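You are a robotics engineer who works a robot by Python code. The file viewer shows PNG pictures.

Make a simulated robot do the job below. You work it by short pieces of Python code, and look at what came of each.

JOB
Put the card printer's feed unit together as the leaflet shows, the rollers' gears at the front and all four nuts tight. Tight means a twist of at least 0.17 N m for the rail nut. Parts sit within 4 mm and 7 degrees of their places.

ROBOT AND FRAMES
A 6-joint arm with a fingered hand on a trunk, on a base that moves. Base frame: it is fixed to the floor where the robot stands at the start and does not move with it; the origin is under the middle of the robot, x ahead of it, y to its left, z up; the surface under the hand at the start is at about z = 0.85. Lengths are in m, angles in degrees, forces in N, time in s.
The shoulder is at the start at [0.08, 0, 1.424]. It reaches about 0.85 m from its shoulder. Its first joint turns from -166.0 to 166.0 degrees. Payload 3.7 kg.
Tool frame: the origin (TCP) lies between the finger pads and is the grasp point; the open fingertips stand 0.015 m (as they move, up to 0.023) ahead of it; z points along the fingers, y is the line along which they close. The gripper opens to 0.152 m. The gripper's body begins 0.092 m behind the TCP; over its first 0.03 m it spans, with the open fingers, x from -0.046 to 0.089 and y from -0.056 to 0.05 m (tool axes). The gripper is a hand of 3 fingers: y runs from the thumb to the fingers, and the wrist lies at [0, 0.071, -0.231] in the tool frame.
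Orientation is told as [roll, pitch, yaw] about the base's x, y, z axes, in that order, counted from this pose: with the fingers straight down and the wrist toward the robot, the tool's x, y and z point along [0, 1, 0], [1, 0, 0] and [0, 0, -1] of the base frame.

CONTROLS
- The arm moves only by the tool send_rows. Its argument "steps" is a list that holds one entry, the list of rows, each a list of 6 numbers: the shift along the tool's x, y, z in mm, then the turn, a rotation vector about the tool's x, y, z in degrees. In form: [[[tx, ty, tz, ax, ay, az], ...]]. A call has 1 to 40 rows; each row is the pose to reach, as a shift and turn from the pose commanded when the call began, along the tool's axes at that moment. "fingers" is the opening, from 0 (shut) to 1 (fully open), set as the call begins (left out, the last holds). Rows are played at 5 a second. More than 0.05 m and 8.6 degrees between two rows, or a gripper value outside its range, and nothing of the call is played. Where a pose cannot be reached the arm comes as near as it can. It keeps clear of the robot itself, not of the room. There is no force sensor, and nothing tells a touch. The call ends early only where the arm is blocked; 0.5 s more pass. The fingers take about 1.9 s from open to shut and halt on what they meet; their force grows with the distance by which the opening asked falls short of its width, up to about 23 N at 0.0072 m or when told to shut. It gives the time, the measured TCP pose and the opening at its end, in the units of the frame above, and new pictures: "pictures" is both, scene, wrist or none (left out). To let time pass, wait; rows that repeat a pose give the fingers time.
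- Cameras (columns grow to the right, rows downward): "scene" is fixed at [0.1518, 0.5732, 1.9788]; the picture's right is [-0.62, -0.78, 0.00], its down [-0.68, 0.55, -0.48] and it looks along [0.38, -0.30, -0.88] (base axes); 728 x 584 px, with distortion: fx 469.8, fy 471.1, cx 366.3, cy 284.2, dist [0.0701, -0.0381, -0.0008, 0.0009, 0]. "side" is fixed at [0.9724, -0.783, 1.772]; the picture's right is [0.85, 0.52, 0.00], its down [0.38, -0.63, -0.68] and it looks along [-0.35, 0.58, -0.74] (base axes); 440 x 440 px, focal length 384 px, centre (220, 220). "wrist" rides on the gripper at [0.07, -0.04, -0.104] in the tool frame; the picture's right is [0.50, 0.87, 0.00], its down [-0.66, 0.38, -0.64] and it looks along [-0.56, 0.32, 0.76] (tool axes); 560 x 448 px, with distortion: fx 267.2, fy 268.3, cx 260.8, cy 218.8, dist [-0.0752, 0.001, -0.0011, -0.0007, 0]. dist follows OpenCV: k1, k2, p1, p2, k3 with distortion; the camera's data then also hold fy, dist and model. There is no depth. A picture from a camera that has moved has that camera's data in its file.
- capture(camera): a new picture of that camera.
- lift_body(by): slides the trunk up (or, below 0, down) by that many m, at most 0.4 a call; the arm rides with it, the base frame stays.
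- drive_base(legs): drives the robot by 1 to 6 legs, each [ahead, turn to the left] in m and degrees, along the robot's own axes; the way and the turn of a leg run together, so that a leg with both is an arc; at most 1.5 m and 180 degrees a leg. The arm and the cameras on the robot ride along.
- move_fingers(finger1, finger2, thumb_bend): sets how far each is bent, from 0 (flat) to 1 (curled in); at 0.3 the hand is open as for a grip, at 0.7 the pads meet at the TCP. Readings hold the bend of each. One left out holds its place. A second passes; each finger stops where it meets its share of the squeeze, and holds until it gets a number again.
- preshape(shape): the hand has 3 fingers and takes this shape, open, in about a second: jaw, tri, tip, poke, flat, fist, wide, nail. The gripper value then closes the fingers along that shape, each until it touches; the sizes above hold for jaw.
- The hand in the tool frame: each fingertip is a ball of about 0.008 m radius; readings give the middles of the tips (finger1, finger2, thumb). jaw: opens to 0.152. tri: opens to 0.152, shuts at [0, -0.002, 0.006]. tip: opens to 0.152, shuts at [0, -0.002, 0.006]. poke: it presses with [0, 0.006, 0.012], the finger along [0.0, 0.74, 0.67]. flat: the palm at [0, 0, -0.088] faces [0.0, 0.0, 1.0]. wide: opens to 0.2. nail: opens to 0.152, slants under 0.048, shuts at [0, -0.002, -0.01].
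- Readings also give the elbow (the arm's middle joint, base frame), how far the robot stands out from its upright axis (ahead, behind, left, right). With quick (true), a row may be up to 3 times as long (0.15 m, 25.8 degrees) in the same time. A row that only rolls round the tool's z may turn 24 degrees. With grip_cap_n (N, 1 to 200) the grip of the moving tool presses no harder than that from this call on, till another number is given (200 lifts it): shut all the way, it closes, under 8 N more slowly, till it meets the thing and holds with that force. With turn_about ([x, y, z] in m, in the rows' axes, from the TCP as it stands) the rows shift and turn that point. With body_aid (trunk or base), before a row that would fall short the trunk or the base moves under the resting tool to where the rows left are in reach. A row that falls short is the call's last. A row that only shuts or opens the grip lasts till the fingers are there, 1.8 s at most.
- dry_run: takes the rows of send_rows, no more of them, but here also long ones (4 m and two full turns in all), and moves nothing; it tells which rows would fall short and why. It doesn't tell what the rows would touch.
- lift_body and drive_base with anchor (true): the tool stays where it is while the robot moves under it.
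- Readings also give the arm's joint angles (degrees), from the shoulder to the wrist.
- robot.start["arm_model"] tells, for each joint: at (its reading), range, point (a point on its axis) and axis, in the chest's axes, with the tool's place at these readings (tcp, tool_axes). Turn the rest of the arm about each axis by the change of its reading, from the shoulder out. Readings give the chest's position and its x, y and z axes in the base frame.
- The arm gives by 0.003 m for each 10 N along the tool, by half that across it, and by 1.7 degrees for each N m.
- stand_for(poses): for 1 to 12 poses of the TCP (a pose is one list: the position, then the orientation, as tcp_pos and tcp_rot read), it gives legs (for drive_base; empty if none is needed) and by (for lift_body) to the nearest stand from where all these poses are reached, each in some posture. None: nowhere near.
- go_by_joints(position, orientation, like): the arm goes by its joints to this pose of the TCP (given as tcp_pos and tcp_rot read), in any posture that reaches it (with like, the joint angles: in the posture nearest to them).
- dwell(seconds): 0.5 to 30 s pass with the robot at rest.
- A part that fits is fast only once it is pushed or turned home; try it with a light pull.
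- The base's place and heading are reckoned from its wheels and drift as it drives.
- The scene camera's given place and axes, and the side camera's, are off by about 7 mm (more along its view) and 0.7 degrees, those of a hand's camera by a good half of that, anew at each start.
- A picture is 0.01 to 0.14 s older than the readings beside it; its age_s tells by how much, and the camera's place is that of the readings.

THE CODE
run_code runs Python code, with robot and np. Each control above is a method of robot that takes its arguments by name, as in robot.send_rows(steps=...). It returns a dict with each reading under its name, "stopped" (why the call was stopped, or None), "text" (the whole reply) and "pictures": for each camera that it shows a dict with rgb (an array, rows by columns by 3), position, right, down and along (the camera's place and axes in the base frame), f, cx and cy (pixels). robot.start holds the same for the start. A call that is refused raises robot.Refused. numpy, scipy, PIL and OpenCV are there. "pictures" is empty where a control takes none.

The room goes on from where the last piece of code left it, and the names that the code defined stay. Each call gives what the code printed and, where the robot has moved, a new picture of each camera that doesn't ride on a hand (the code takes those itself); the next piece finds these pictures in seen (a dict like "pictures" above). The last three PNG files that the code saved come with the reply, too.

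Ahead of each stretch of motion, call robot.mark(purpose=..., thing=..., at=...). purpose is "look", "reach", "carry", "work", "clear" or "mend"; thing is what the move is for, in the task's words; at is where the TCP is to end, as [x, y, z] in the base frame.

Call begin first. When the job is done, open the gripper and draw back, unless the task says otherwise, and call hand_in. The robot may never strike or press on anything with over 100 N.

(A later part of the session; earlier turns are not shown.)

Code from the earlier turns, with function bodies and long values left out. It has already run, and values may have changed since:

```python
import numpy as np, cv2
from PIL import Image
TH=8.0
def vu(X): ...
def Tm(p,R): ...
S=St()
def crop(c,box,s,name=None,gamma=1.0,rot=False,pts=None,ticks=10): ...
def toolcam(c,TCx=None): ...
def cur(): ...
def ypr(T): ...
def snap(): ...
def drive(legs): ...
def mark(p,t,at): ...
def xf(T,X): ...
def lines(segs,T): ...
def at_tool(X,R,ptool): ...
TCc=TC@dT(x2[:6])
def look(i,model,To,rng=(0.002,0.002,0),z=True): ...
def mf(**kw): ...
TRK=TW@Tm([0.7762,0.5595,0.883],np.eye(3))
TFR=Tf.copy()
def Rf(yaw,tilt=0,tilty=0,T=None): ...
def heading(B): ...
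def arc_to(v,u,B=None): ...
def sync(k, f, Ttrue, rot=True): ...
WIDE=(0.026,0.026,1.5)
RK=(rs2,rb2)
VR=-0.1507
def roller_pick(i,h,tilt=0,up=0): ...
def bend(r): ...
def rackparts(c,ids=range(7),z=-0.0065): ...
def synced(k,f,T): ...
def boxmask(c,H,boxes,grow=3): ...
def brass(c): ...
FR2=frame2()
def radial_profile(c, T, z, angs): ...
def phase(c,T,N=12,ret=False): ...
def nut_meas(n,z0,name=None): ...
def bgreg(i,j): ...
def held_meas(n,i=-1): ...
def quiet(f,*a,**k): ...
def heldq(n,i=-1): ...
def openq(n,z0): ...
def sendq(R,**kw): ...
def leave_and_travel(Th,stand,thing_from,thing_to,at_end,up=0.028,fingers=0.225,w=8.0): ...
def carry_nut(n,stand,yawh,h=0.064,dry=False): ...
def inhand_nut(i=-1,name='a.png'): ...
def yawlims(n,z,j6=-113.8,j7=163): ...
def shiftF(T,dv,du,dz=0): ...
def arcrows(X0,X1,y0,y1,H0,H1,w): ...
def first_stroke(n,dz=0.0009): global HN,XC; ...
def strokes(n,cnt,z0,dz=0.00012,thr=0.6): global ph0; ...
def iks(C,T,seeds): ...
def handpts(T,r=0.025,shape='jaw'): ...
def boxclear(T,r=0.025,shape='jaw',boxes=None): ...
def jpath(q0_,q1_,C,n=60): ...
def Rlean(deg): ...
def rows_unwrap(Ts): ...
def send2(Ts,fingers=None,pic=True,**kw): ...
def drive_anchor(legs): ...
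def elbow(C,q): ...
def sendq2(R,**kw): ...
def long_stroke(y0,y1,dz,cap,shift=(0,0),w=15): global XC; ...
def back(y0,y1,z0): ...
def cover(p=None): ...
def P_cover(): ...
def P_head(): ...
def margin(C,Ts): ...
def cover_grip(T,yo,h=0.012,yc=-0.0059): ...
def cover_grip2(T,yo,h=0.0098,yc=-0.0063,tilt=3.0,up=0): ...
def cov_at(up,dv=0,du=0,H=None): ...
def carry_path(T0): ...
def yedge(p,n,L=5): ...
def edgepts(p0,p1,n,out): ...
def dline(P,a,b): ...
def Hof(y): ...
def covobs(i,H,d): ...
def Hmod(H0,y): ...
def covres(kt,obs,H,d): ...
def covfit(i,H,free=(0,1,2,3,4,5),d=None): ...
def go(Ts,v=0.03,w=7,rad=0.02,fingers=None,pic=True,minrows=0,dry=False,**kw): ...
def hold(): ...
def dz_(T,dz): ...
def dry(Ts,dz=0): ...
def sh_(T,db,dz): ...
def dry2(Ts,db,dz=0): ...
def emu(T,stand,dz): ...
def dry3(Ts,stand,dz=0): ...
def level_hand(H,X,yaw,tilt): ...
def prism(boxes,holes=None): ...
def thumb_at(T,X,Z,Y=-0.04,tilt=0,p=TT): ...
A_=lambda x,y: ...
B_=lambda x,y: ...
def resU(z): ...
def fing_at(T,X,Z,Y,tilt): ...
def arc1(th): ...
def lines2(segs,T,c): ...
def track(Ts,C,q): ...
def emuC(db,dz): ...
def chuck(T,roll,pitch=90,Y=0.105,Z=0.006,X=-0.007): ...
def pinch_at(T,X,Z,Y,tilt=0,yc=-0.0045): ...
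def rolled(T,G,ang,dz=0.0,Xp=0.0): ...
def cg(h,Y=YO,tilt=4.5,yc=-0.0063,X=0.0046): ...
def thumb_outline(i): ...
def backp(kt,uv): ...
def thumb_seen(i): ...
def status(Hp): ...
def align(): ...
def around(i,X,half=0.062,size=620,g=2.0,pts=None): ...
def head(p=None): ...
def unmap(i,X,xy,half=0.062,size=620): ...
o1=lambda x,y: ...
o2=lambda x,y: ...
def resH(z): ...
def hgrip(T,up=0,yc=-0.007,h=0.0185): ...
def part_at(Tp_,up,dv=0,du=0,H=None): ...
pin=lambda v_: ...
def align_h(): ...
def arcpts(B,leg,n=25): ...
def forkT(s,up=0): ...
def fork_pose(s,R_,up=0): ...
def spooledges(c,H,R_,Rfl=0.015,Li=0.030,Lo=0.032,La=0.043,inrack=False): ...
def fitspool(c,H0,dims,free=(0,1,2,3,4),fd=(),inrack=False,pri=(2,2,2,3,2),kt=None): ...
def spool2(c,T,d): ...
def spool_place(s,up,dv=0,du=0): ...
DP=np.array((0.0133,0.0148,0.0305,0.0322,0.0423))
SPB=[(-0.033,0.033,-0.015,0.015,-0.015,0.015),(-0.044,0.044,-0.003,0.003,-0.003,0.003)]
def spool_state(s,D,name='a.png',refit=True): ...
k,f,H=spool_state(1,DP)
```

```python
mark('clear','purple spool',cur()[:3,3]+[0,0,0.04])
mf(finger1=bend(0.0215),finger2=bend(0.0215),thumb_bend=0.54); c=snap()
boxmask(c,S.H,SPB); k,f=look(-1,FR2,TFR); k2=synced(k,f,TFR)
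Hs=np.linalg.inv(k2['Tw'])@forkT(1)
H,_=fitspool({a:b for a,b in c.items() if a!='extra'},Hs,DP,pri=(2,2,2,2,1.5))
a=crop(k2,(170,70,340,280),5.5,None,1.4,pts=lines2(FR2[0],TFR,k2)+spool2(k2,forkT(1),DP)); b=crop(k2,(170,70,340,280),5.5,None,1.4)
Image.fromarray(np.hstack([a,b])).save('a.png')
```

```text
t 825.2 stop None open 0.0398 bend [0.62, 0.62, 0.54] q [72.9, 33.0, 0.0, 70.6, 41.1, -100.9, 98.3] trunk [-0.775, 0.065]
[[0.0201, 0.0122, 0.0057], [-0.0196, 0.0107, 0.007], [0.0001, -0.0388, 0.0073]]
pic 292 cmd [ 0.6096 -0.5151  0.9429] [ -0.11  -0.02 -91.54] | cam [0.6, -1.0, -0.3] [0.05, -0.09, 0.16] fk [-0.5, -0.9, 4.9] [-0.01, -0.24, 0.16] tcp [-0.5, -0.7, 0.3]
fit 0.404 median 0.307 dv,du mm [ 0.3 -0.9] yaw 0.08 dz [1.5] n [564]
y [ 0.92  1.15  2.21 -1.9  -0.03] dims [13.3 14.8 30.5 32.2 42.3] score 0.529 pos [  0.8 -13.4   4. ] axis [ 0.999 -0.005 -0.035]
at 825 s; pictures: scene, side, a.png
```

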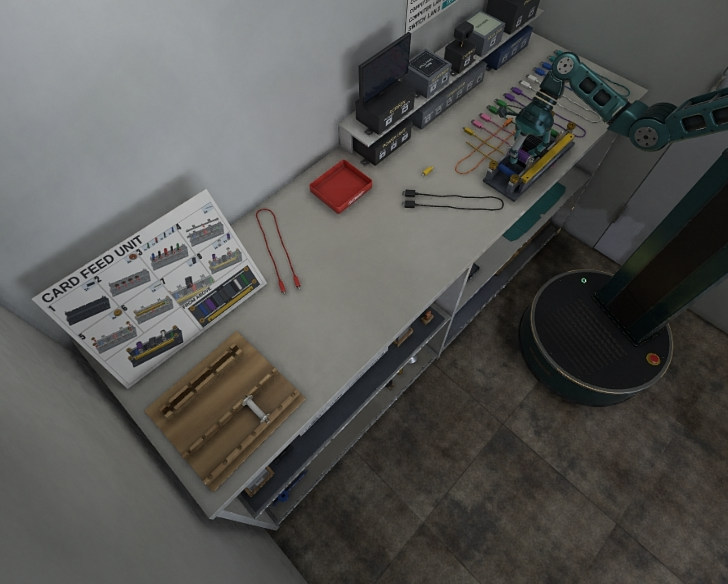

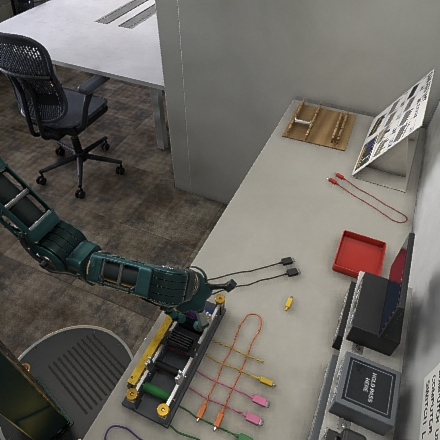

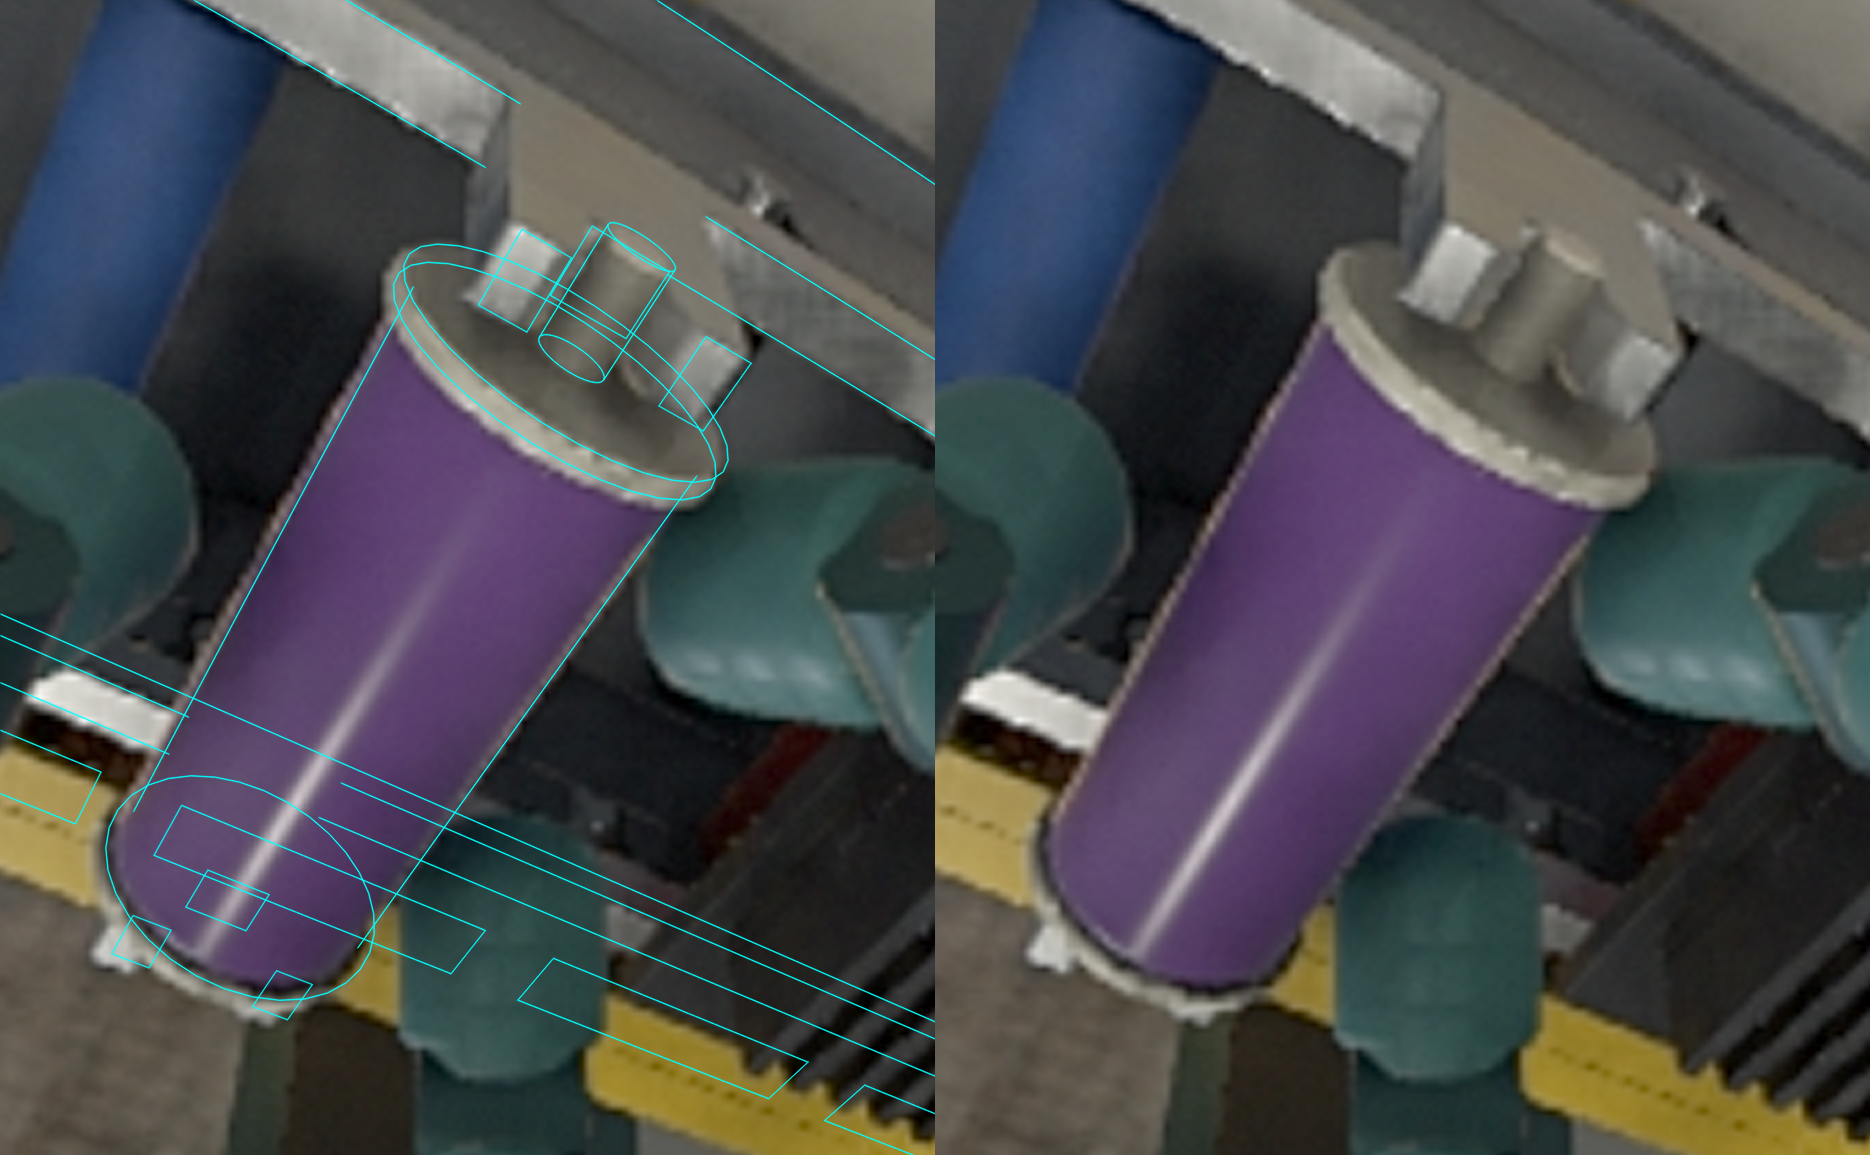

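```python
sync(k,f,TFR,rot=False)
print(vu(S.B[:3,3]),heading(S.B)-TH,S.zc,vu(cur()[:3,3]),ypr(cur()))
for v in (0.15,0.165,0.18):
  for u in (0.12,0.18,0.24,0.30):
    leg,Bn=arc_to(v,u); vm=max(vu(b[:3,3])[0] for b in arcpts(S.B,leg))
    m,Q=margin(Bn@Tm([0,0,S.zc],np.eye(3)),[roller_pick(2,0.105),roller_pick(2,0)])
    T2=S.B@np.linalg.inv(Bn)@roller_pick(2,0.105)
    print(v,u,np.round(leg,2),'h',round(heading(Bn)-TH),'vmax',round(vm,3),'m',round(m,1),Q,'pre',vu(T2[:3,3]),ypr(T2))
```

```text
base [ 0.1044 -0.643   0.    ] 70.62 object seen higher by mm 1.5
sync shift mm [ 0.  -0.6  0. ] [0. 0. 0.]
[ 0.1044 -0.643   0.    ] 70.61956332417088 1.4175434914516618 [ 0.61   -0.5143  0.943 ] [ -0.11  -0.02 -91.62]
0.15 0.12 [ 0.77 31.92] h 103 vmax 0.183 m -3.5 [[76, 51, 45, 36, -78, 114], [76, 50, 26, 38, -61, 103]] pre [ 0.7158 -0.5609  0.9877] [   0.      0.   -121.92]
0.15 0.18 [ 0.84 32.42] h 103 vmax 0.188 m -1.2 [[83, 44, 58, 37, -87, 113], [83, 56, 10, 45, -58, 89]] pre [ 0.6843 -0.6168  0.9877] [   0.      0.   -122.42]
0.15 0.24 [ 0.9  32.85] h 103 vmax 0.193 m 17.9 [[89, 40, 65, 39, -93, 111], [89, 43, 38, 40, -74, 95]] pre [ 0.652  -0.6716  0.9877] [   0.      0.   -122.85]
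0.15 0.3 [ 0.96 33.22] h 104 vmax 0.198 m 25.2 [[96, 38, 70, 40, -99, 107], [96, 39, 45, 40, -81, 92]] pre [ 0.6189 -0.7254  0.9877] [   0.      0.   -123.22]
0.165 0.12 [ 0.77 29.68] h 100 vmax 0.189 m -1.9 [[73, 46, 54, 35, -81, 118], [73, 49, 26, 40, -61, 102]] pre [ 0.6991 -0.5296  0.9877] [   0.      0.   -119.68]
0.165 0.18 [ 0.83 30.34] h 101 vmax 0.194 m 17.6 [[80, 41, 65, 37, -89, 116], [80, 43, 38, 40, -69, 100]] pre [ 0.67   -0.5882  0.9877] [   0.      0.   -120.34]
0.165 0.24 [ 0.9  30.91] h 102 vmax 0.198 m 28.9 [[87, 37, 72, 39, -96, 113], [87, 37, 49, 40, -78, 99]] pre [ 0.6397 -0.6453  0.9877] [   0.      0.   -120.91]
0.165 0.3 [ 0.96 31.41] h 102 vmax 0.203 m 34.3 [[94, 35, 76, 40, -101, 109], [94, 34, 54, 40, -84, 95]] pre [ 0.6084 -0.7012  0.9877] [   0.      0.   -121.41]
0.18 0.12 [ 0.77 27.44] h 98 vmax 0.196 m 10.8 [[70, 42, 62, 35, -84, 121], [70, 46, 31, 40, -62, 103]] pre [ 0.6809 -0.4996  0.9877] [   0.      0.   -117.44]
0.18 0.18 [ 0.83 28.26] h 99 vmax 0.2 m 28.4 [[77, 37, 72, 37, -91, 118], [77, 37, 48, 39, -73, 104]] pre [ 0.6545 -0.5607  0.9877] [   0.      0.   -118.26]
0.18 0.24 [ 0.9  28.97] h 100 vmax 0.205 m 37.2 [[85, 34, 78, 39, -97, 115], [85, 33, 57, 39, -80, 102]] pre [ 0.6264 -0.62    0.9877] [   0.      0.   -118.97]
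0.18 0.3 [ 0.96 29.59] h 100 vmax 0.209 m 36.2 [[92, 32, 82, 41, -103, 111], [92, 30, 62, 40, -86, 97]] pre [ 0.597  -0.6778  0.9877] [   0.      0.   -119.59]
at 825 s; pictures: none, as the robot has not moved
```

```python
Th=roller_pick(2,0.105); leg,Bn=arc_to(0.172,0.20)
T1=cur(); T1[2,3]=Th[2,3]-0.002; T2=S.B@np.linalg.inv(Bn)@Th
mark('clear','purple spool',T2[:3,3]); go([T1,T2],v=0.022,w=7,rad=0.010)
k,f=look(-1,FR2,TFR); k2=synced(k,f,TFR); crop(k2,(0,0,560,448),2.5,'a.png',1.5,pts=spool2(k2,forkT(1),DP))
mark('reach','white spool',roller_pick(2,0)[:3,3]); drive([leg]); snap()
k,f=look(-1,RK,TRK,WIDE); k2=synced(k,f,TRK); crop(k2,(0,0,560,448),2.5,'b.png',1.5,pts=lines(RK[0],TRK)+rackparts(k2,[2]))
```

```text
ik worst 0.0000 min [  73.   33.   71.   37. -105.   99.] max [ 81.  38.  76.  42. -92. 116.] end [ 81.  38.  71.  37. -92. 116.]
t 827.2 stop None open 0.0398 bend [0.62, 0.62, 0.54] q [81.1, 37.7, 0.0, 71.8, 37.4, -93.0, 116.8] trunk [-0.775, 0.065]
pic 293 cmd [ 0.6533 -0.5948  0.9877] [   0.      0.   -119.59] | cam [0.1, 0.1, 1.3] [-0.16, 0.09, -0.21] fk [-1.4, -0.8, 5.3] [-0.27, -0.02, -0.14] tcp [-2.1, -1.7, 1.8]
fit 0.395 median 0.293 dv,du mm [0.7 0.9] yaw -0.12 dz [2.8] n [621]
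t 831.9 stop None open 0.0398 bend [0.62, 0.62, 0.54] q [81.0, 37.7, 0.0, 71.7, 37.3, -93.0, 116.8] trunk [-0.775, 0.065]
base [0.1628 0.1995 0.    ] 99.22 [0.0866, 0.2527, 109.8]
pic 294 cmd [0.6217 0.5046 0.9877] [  0.   0. -91.] | cam [-0.5, -1.2, 2.0] [-0.13, 0.03, -0.24] fk [-0.9, -0.4, 4.7] [-0.19, 0.08, -0.07] tcp [0.0, -0.4, 1.9]
fit 0.362 median 0.166 dv,du mm [-7.7 -7.7] yaw -0.3 dz [1.1] n [539]
at 832 s; pictures: scene, side, a.png, b.png
```

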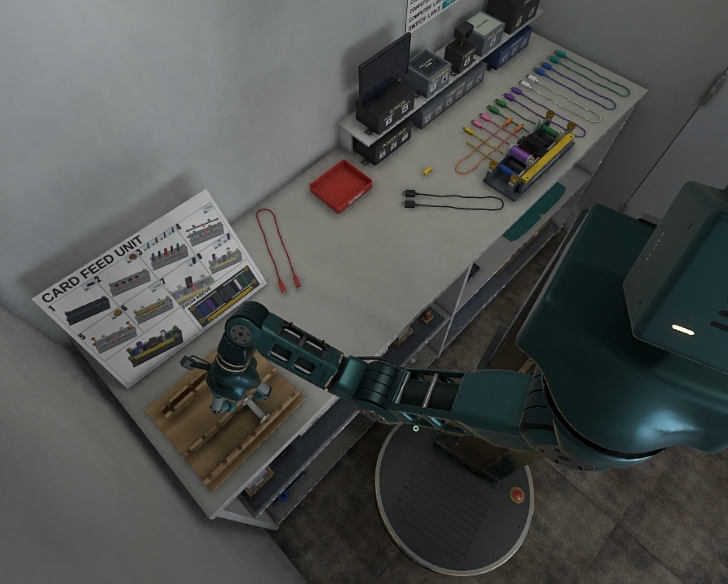

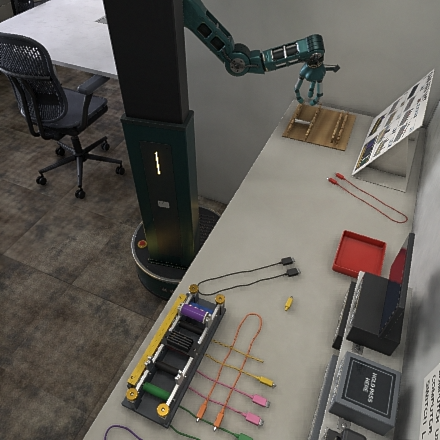

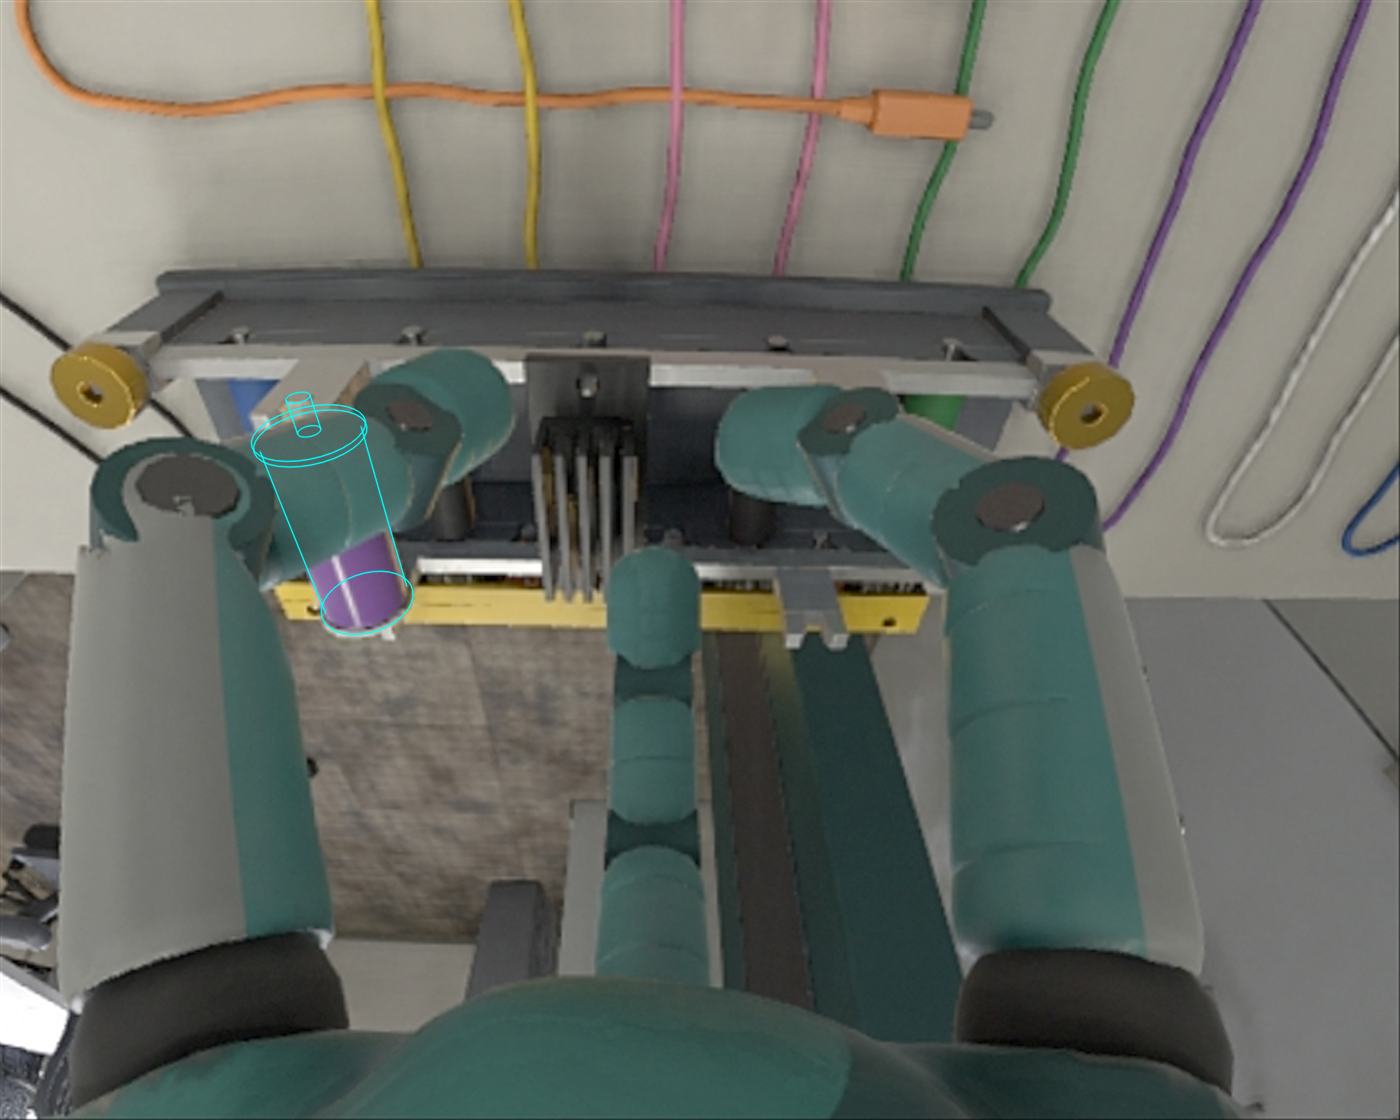

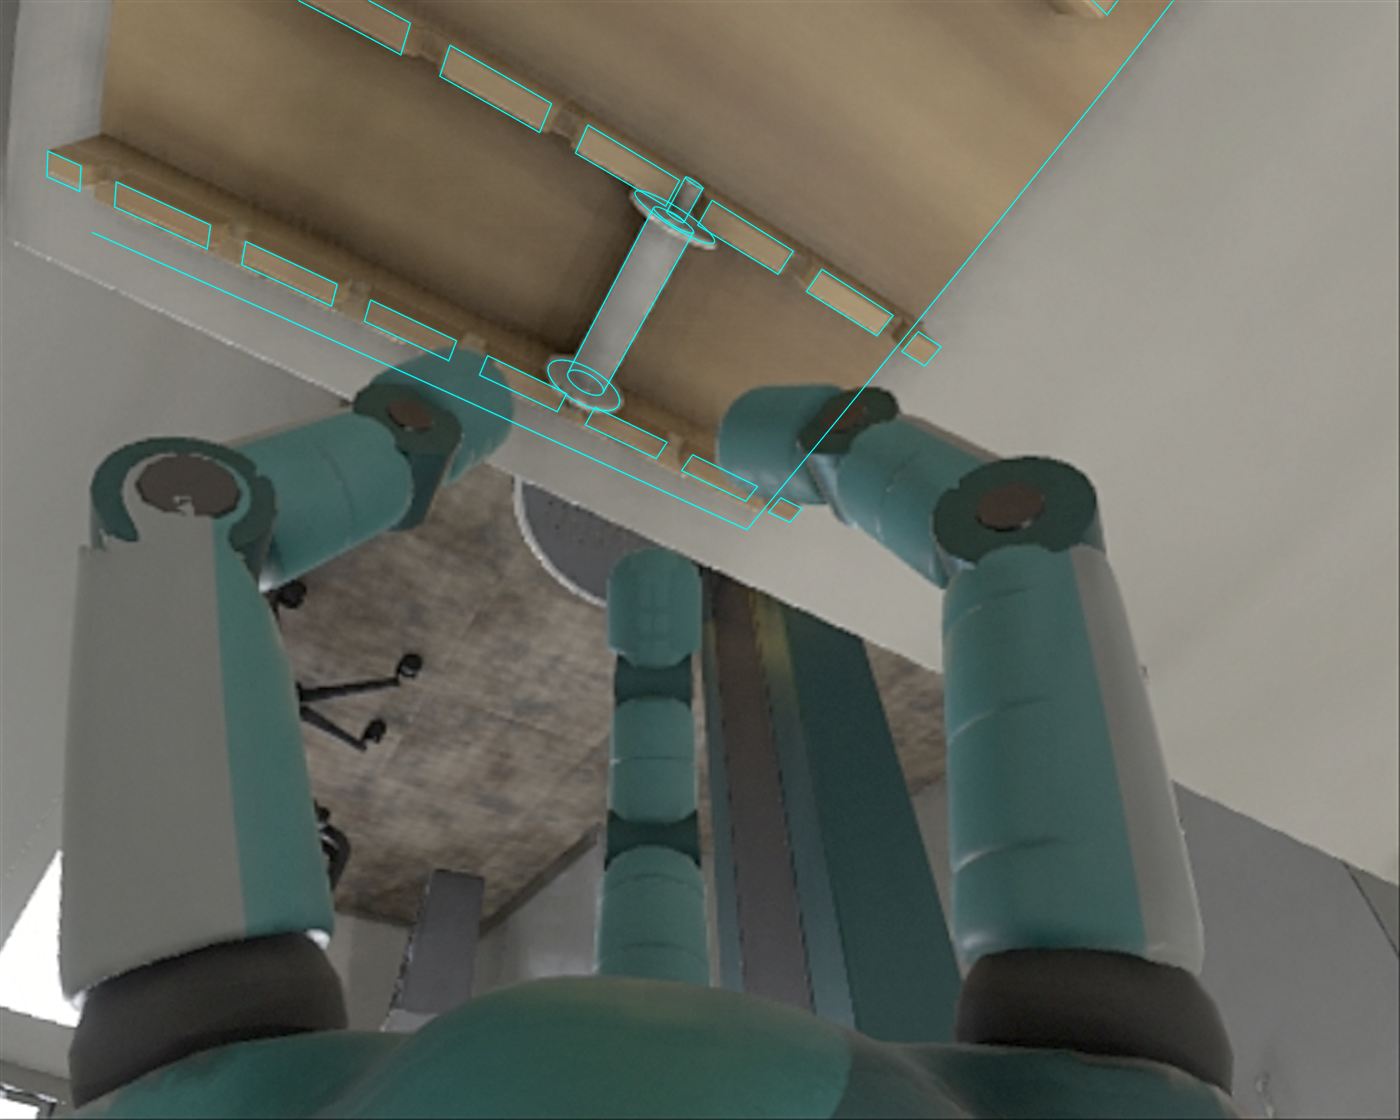

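```python
sync(k,f,TRK)
Tr=TRK@Tm([VR,-0.04+0.0005,-0.0065],np.eye(3))
def wpick(h): return at_tool(Tr[:3,3]+[0,0,h],Rf(-90,0,0,TRK),[0,-0.008,0.0062])
mf(finger1=bend(0.019),finger2=bend(0.019),thumb_bend=bend(0.0255))
go([wpick(0.06),wpick(0.028)],v=0.022)
k,f=look(-1,RK,TRK); k2=synced(k,f,TRK)
DW=DP.copy(); DW[0]=0.007
H,_=fitspool(S.W[-1],np.linalg.inv(k2['Tw'])@Tr,DW,free=(0,1,2),inrack=True)
print('tips rel spool',np.round(xf(np.linalg.inv(Tr)@k2['Tw'],k['tips'])*1e3,1).tolist())
a=crop(k2,(170,70,340,270),5.5,None,1.4,pts=lines(RK[0],TRK)+spool2(k2,k2['Tw']@H,DW)); b=crop(k2,(170,70,340,270),5.5,None,1.4)
Image.fromarray(np.hstack([a,b])).save('a.png')
```

```text
base [0.1723 0.2049 0.    ] 99.51 object seen higher by mm 1.1
sync shift mm [-0.5 -0.5  1.1] [-0.16  0.06 -0.15]
t 832.7 stop None open 0.0265 bend [0.64, 0.64, 0.6] q [81.0, 37.7, 0.0, 71.7, 37.3, -93.0, 116.8] trunk [-0.775, 0.065]
[[0.017, 0.0101, 0.0068], [-0.017, 0.0099, 0.0065], [0.0002, -0.0283, 0.007]]
ik worst 0.0000 min [ 81.  36.  57.  37. -91. 106.] max [ 81.  37.  70.  38. -81. 115.] end [ 81.  36.  57.  38. -81. 106.]
t 834.1 stop None open 0.0265 bend [0.64, 0.64, 0.6] q [81.0, 36.0, 0.0, 57.8, 38.0, -81.4, 106.7] trunk [-0.775, 0.065]
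pic 295 cmd [0.6255 0.512  0.9107] [  0.   0. -90.] | cam [-0.6, -0.5, -0.6] [0.07, 0.14, 0.23] fk [-1.6, 0.2, 3.2] [0.07, 0.11, 0.18] tcp [-0.8, -0.7, -0.6]
fit 0.347 median 0.221 dv,du mm [ 0.7 -1.3] yaw -0.28 dz [1.4] n [389]
y [0.53 0.21 1.68 0.   0.  ] dims [ 7.  14.8 30.5 32.2 42.3] score 0.534 pos [ 1.1 -7.8 32. ] axis [ 1.     0.008 -0.001]
tips rel spool [[16.6, -17.5, 26.9], [-17.4, -17.5, 27.2], [-0.6, 20.8, 26.6]]
at 834 s; pictures: scene, side, a.png
```

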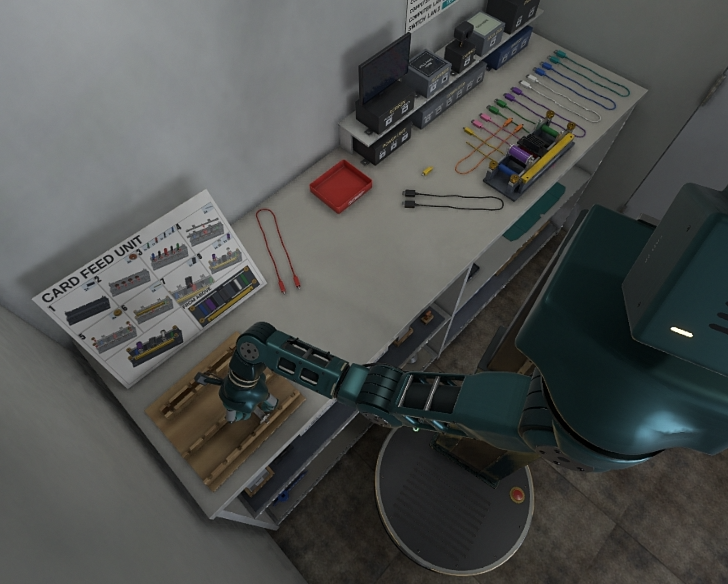

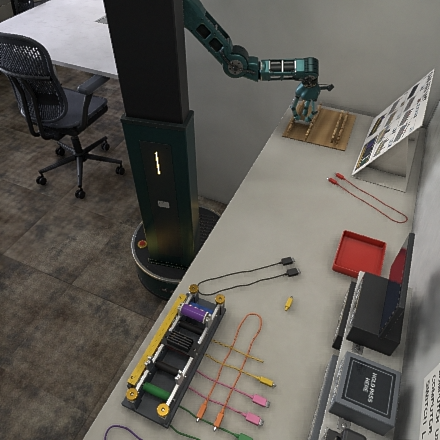

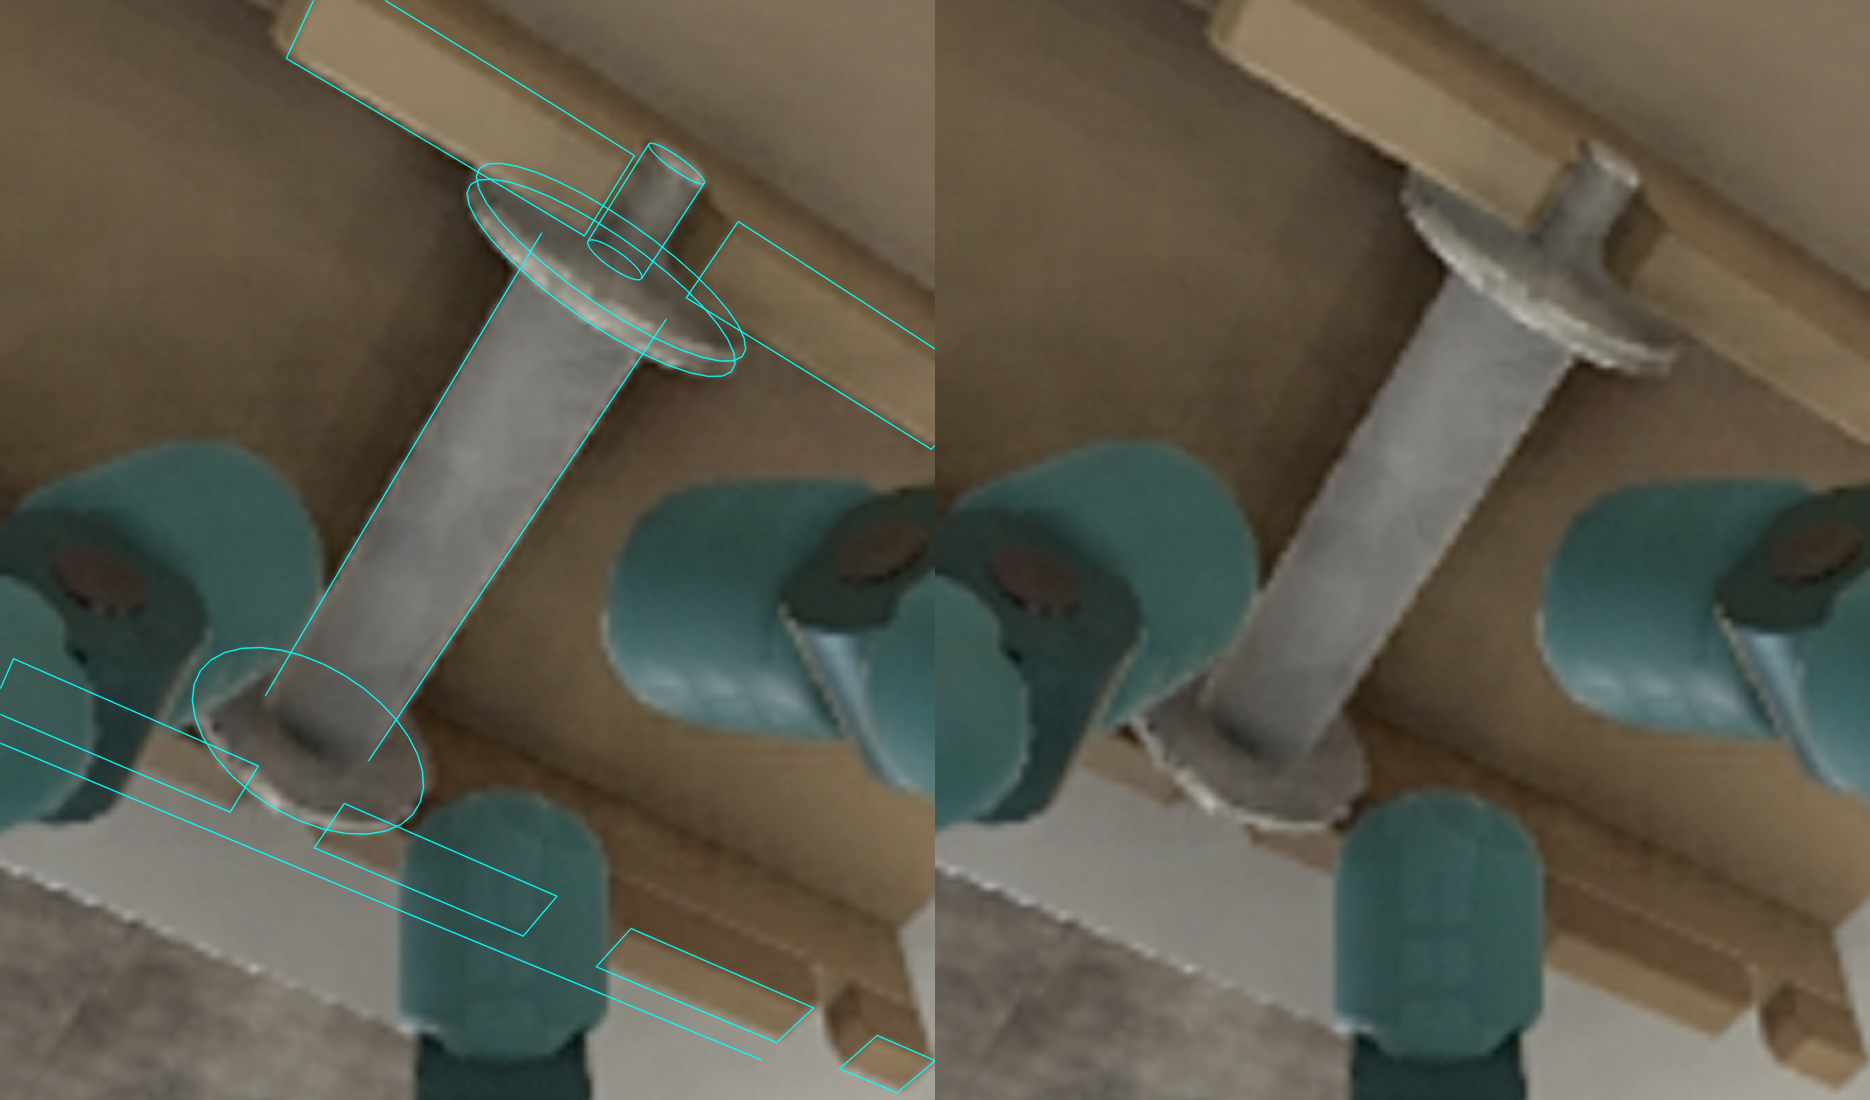

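```python
T=cur(); T[:3,3]+=TRK[:3,:3]@[0.0003,0,-0.0263]
go([T],v=0.008)
k,f=look(-1,RK,TRK); k2=synced(k,f,TRK)
H,_=fitspool(S.W[-1],np.linalg.inv(k2['Tw'])@Tr@Tm([0.0005,0,0.0015],np.eye(3)),DW,free=(0,1,2),inrack=True)
print('tips rel spool',np.round(xf(np.linalg.inv(Tr)@k2['Tw'],k['tips'])*1e3,1).tolist(),k['tips'].tolist())
a=crop(k2,(170,70,340,280),5.5,None,1.4,pts=lines(RK[0],TRK)+spool2(k2,k2['Tw']@H,DW)); b=crop(k2,(170,70,340,280),5.5,None,1.4)
Image.fromarray(np.hstack([a,b])).save('a.png')
```

```text
ik worst 0.0000 min [ 81.  36.  49.  38. -80. 102.] max [ 81.  37.  56.  39. -75. 106.] end [ 81.  37.  49.  39. -75. 102.]
t 835.4 stop None open 0.0265 bend [0.64, 0.64, 0.6] q [81.0, 36.7, 0.0, 50.8, 38.8, -76.4, 102.6] trunk [-0.775, 0.065]
pic 296 cmd [0.6258 0.512  0.8844] [  0.   0. -90.] | cam [-0.2, -2.1, -0.4] [0.08, 0.12, 0.22] fk [-1.5, 0.6, 3.6] [-0.04, 0.09, 0.23] tcp [-1.9, 0.3, 1.0]
fit 0.373 median 0.219 dv,du mm [ 1.4 -0.8] yaw -0.32 dz [1.] n [248]
y [0.33 0.41 0.64 0.   0.  ] dims [ 7.  14.8 30.5 32.2 42.3] score 0.561 pos [ 1.3 -8.1  5.8] axis [ 1.     0.009 -0.   ]
tips rel spool [[16.7, -17.7, 1.2], [-17.3, -17.8, 1.5], [-0.5, 20.6, 0.9]] [[0.017, 0.0101, 0.0068], [-0.017, 0.0099, 0.0065], [0.0002, -0.0283, 0.007]]
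at 835 s; pictures: scene, side, a.png
```

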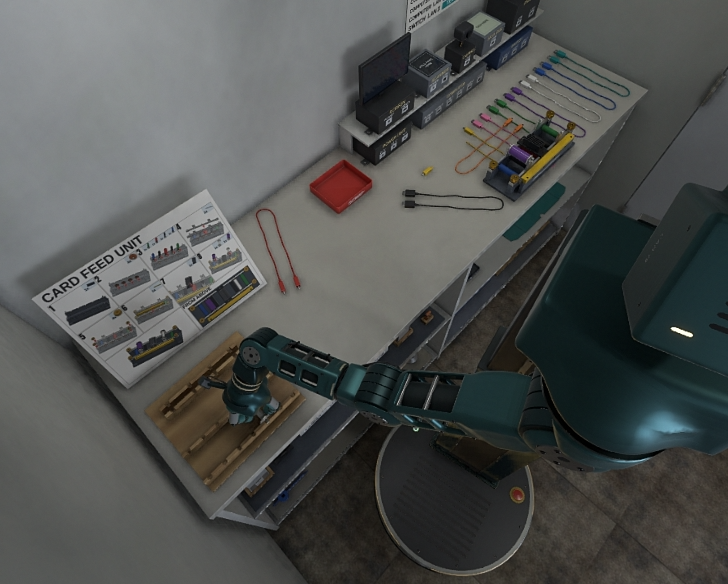

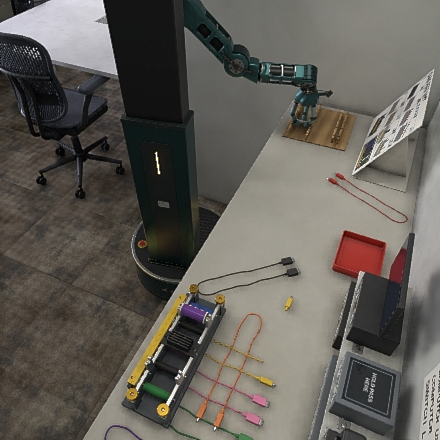

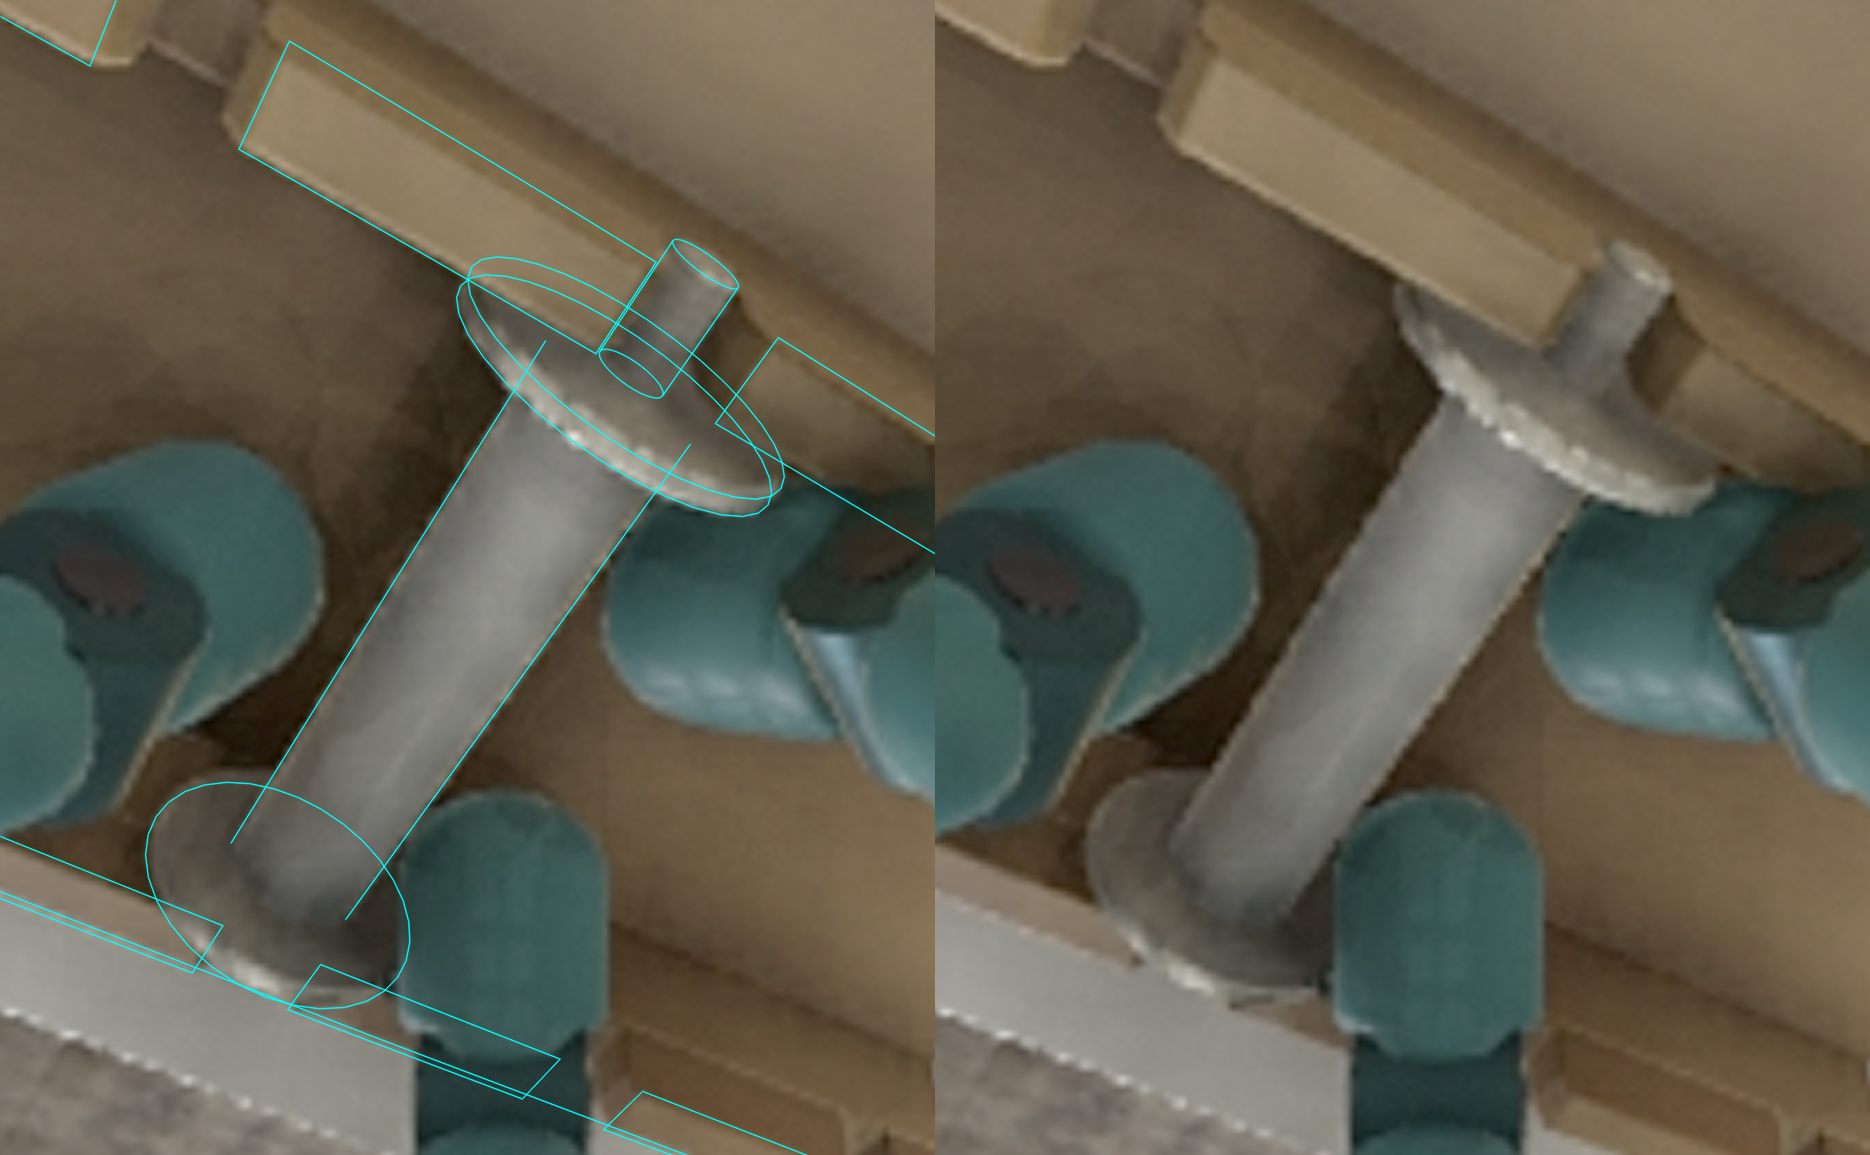

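```python
mf(finger1=0.72,finger2=0.72,thumb_bend=0.72); c=snap()
H1,_=fitspool(c,Tm([0.001,-0.008,0.0068],H[:3,:3]),DW,inrack=True)
tp=np.array(S.last['fingertips']); print('tips rel axis',np.round(xf(np.linalg.inv(H1),tp)*1e3,1).tolist())
kt=toolcam(c,TCc); a=crop(kt,(170,80,340,280),5.5,None,1.4,pts=spool2(kt,H1,DW))
assert S.last['opening']>0.008 and abs(H1[2,3]-0.0075)<0.004
T=cur(); T[2,3]+=0.035; mark('carry','white spool',spool_place(-1,0)[:3,3]); go([T],v=0.009); print(S.last['fingertips'])
H2,_=fitspool(S.W[-1],H1,DW); kt=toolcam(S.W[-1],TCc)
b=crop(kt,(170,80,340,280),5.5,None,1.4,pts=spool2(kt,H2,DW)); Image.fromarray(np.hstack([a,b])).save('a.png')
```

```text
t 836.6 stop None open 0.0125 bend [0.68, 0.68, 0.68] q [81.0, 36.7, 0.0, 51.0, 38.8, -76.5, 102.7] trunk [-0.775, 0.065]
[[0.011, 0.0056, 0.0073], [-0.0106, 0.0064, 0.0064], [0.0, -0.0195, 0.0097]]
pic 297 cmd [0.6258 0.512  0.8844] [  0.   0. -90.] | cam [-0.1, -1.0, 1.1] [-0.13, 0.03, 0.21] fk [-1.3, 0.1, 4.5] [-0.1, 0.06, 0.21] tcp [-1.0, -0.9, 1.7]
y [ 0.41 -0.89 -1.6  -1.25  0.83] dims [ 7.  14.8 30.5 32.2 42.3] score 0.455 pos [ 1.4 -7.1  8.4] axis [ 1.    -0.005 -0.022]
tips rel axis [[9.6, -12.8, 0.9], [-12.0, -13.4, 2.3], [-1.4, 12.4, -1.3]]
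ik worst 0.0000 min [ 81.  36.  51.  38. -82. 103.] max [ 81.  37.  59.  39. -76. 108.] end [ 81.  36.  59.  38. -82. 108.]
t 838.0 stop None open 0.0125 bend [0.68, 0.68, 0.68] q [80.9, 36.0, 0.0, 59.8, 37.8, -82.7, 107.9] trunk [-0.775, 0.065]
pic 298 cmd [0.6258 0.512  0.9194] [  0.   0. -90.] | cam [0.6, -1.3, -0.7] [-0.04, 0.11, 0.18] fk [-0.6, -0.8, 3.8] [-0.17, 0.1, 0.14] tcp [0.1, -1.3, -0.5]
[[0.011, 0.0056, 0.0073], [-0.0104, 0.0068, 0.0068], [0.0, -0.0195, 0.0097]]
y [-0.48 -0.37 -1.45 -0.09 -0.16] dims [ 7.  14.8 30.5 32.2 42.3] score 0.428 pos [ 1.  -6.7  9.9] axis [ 1.    -0.002 -0.023]
at 838 s; pictures: scene, side, a.png
```

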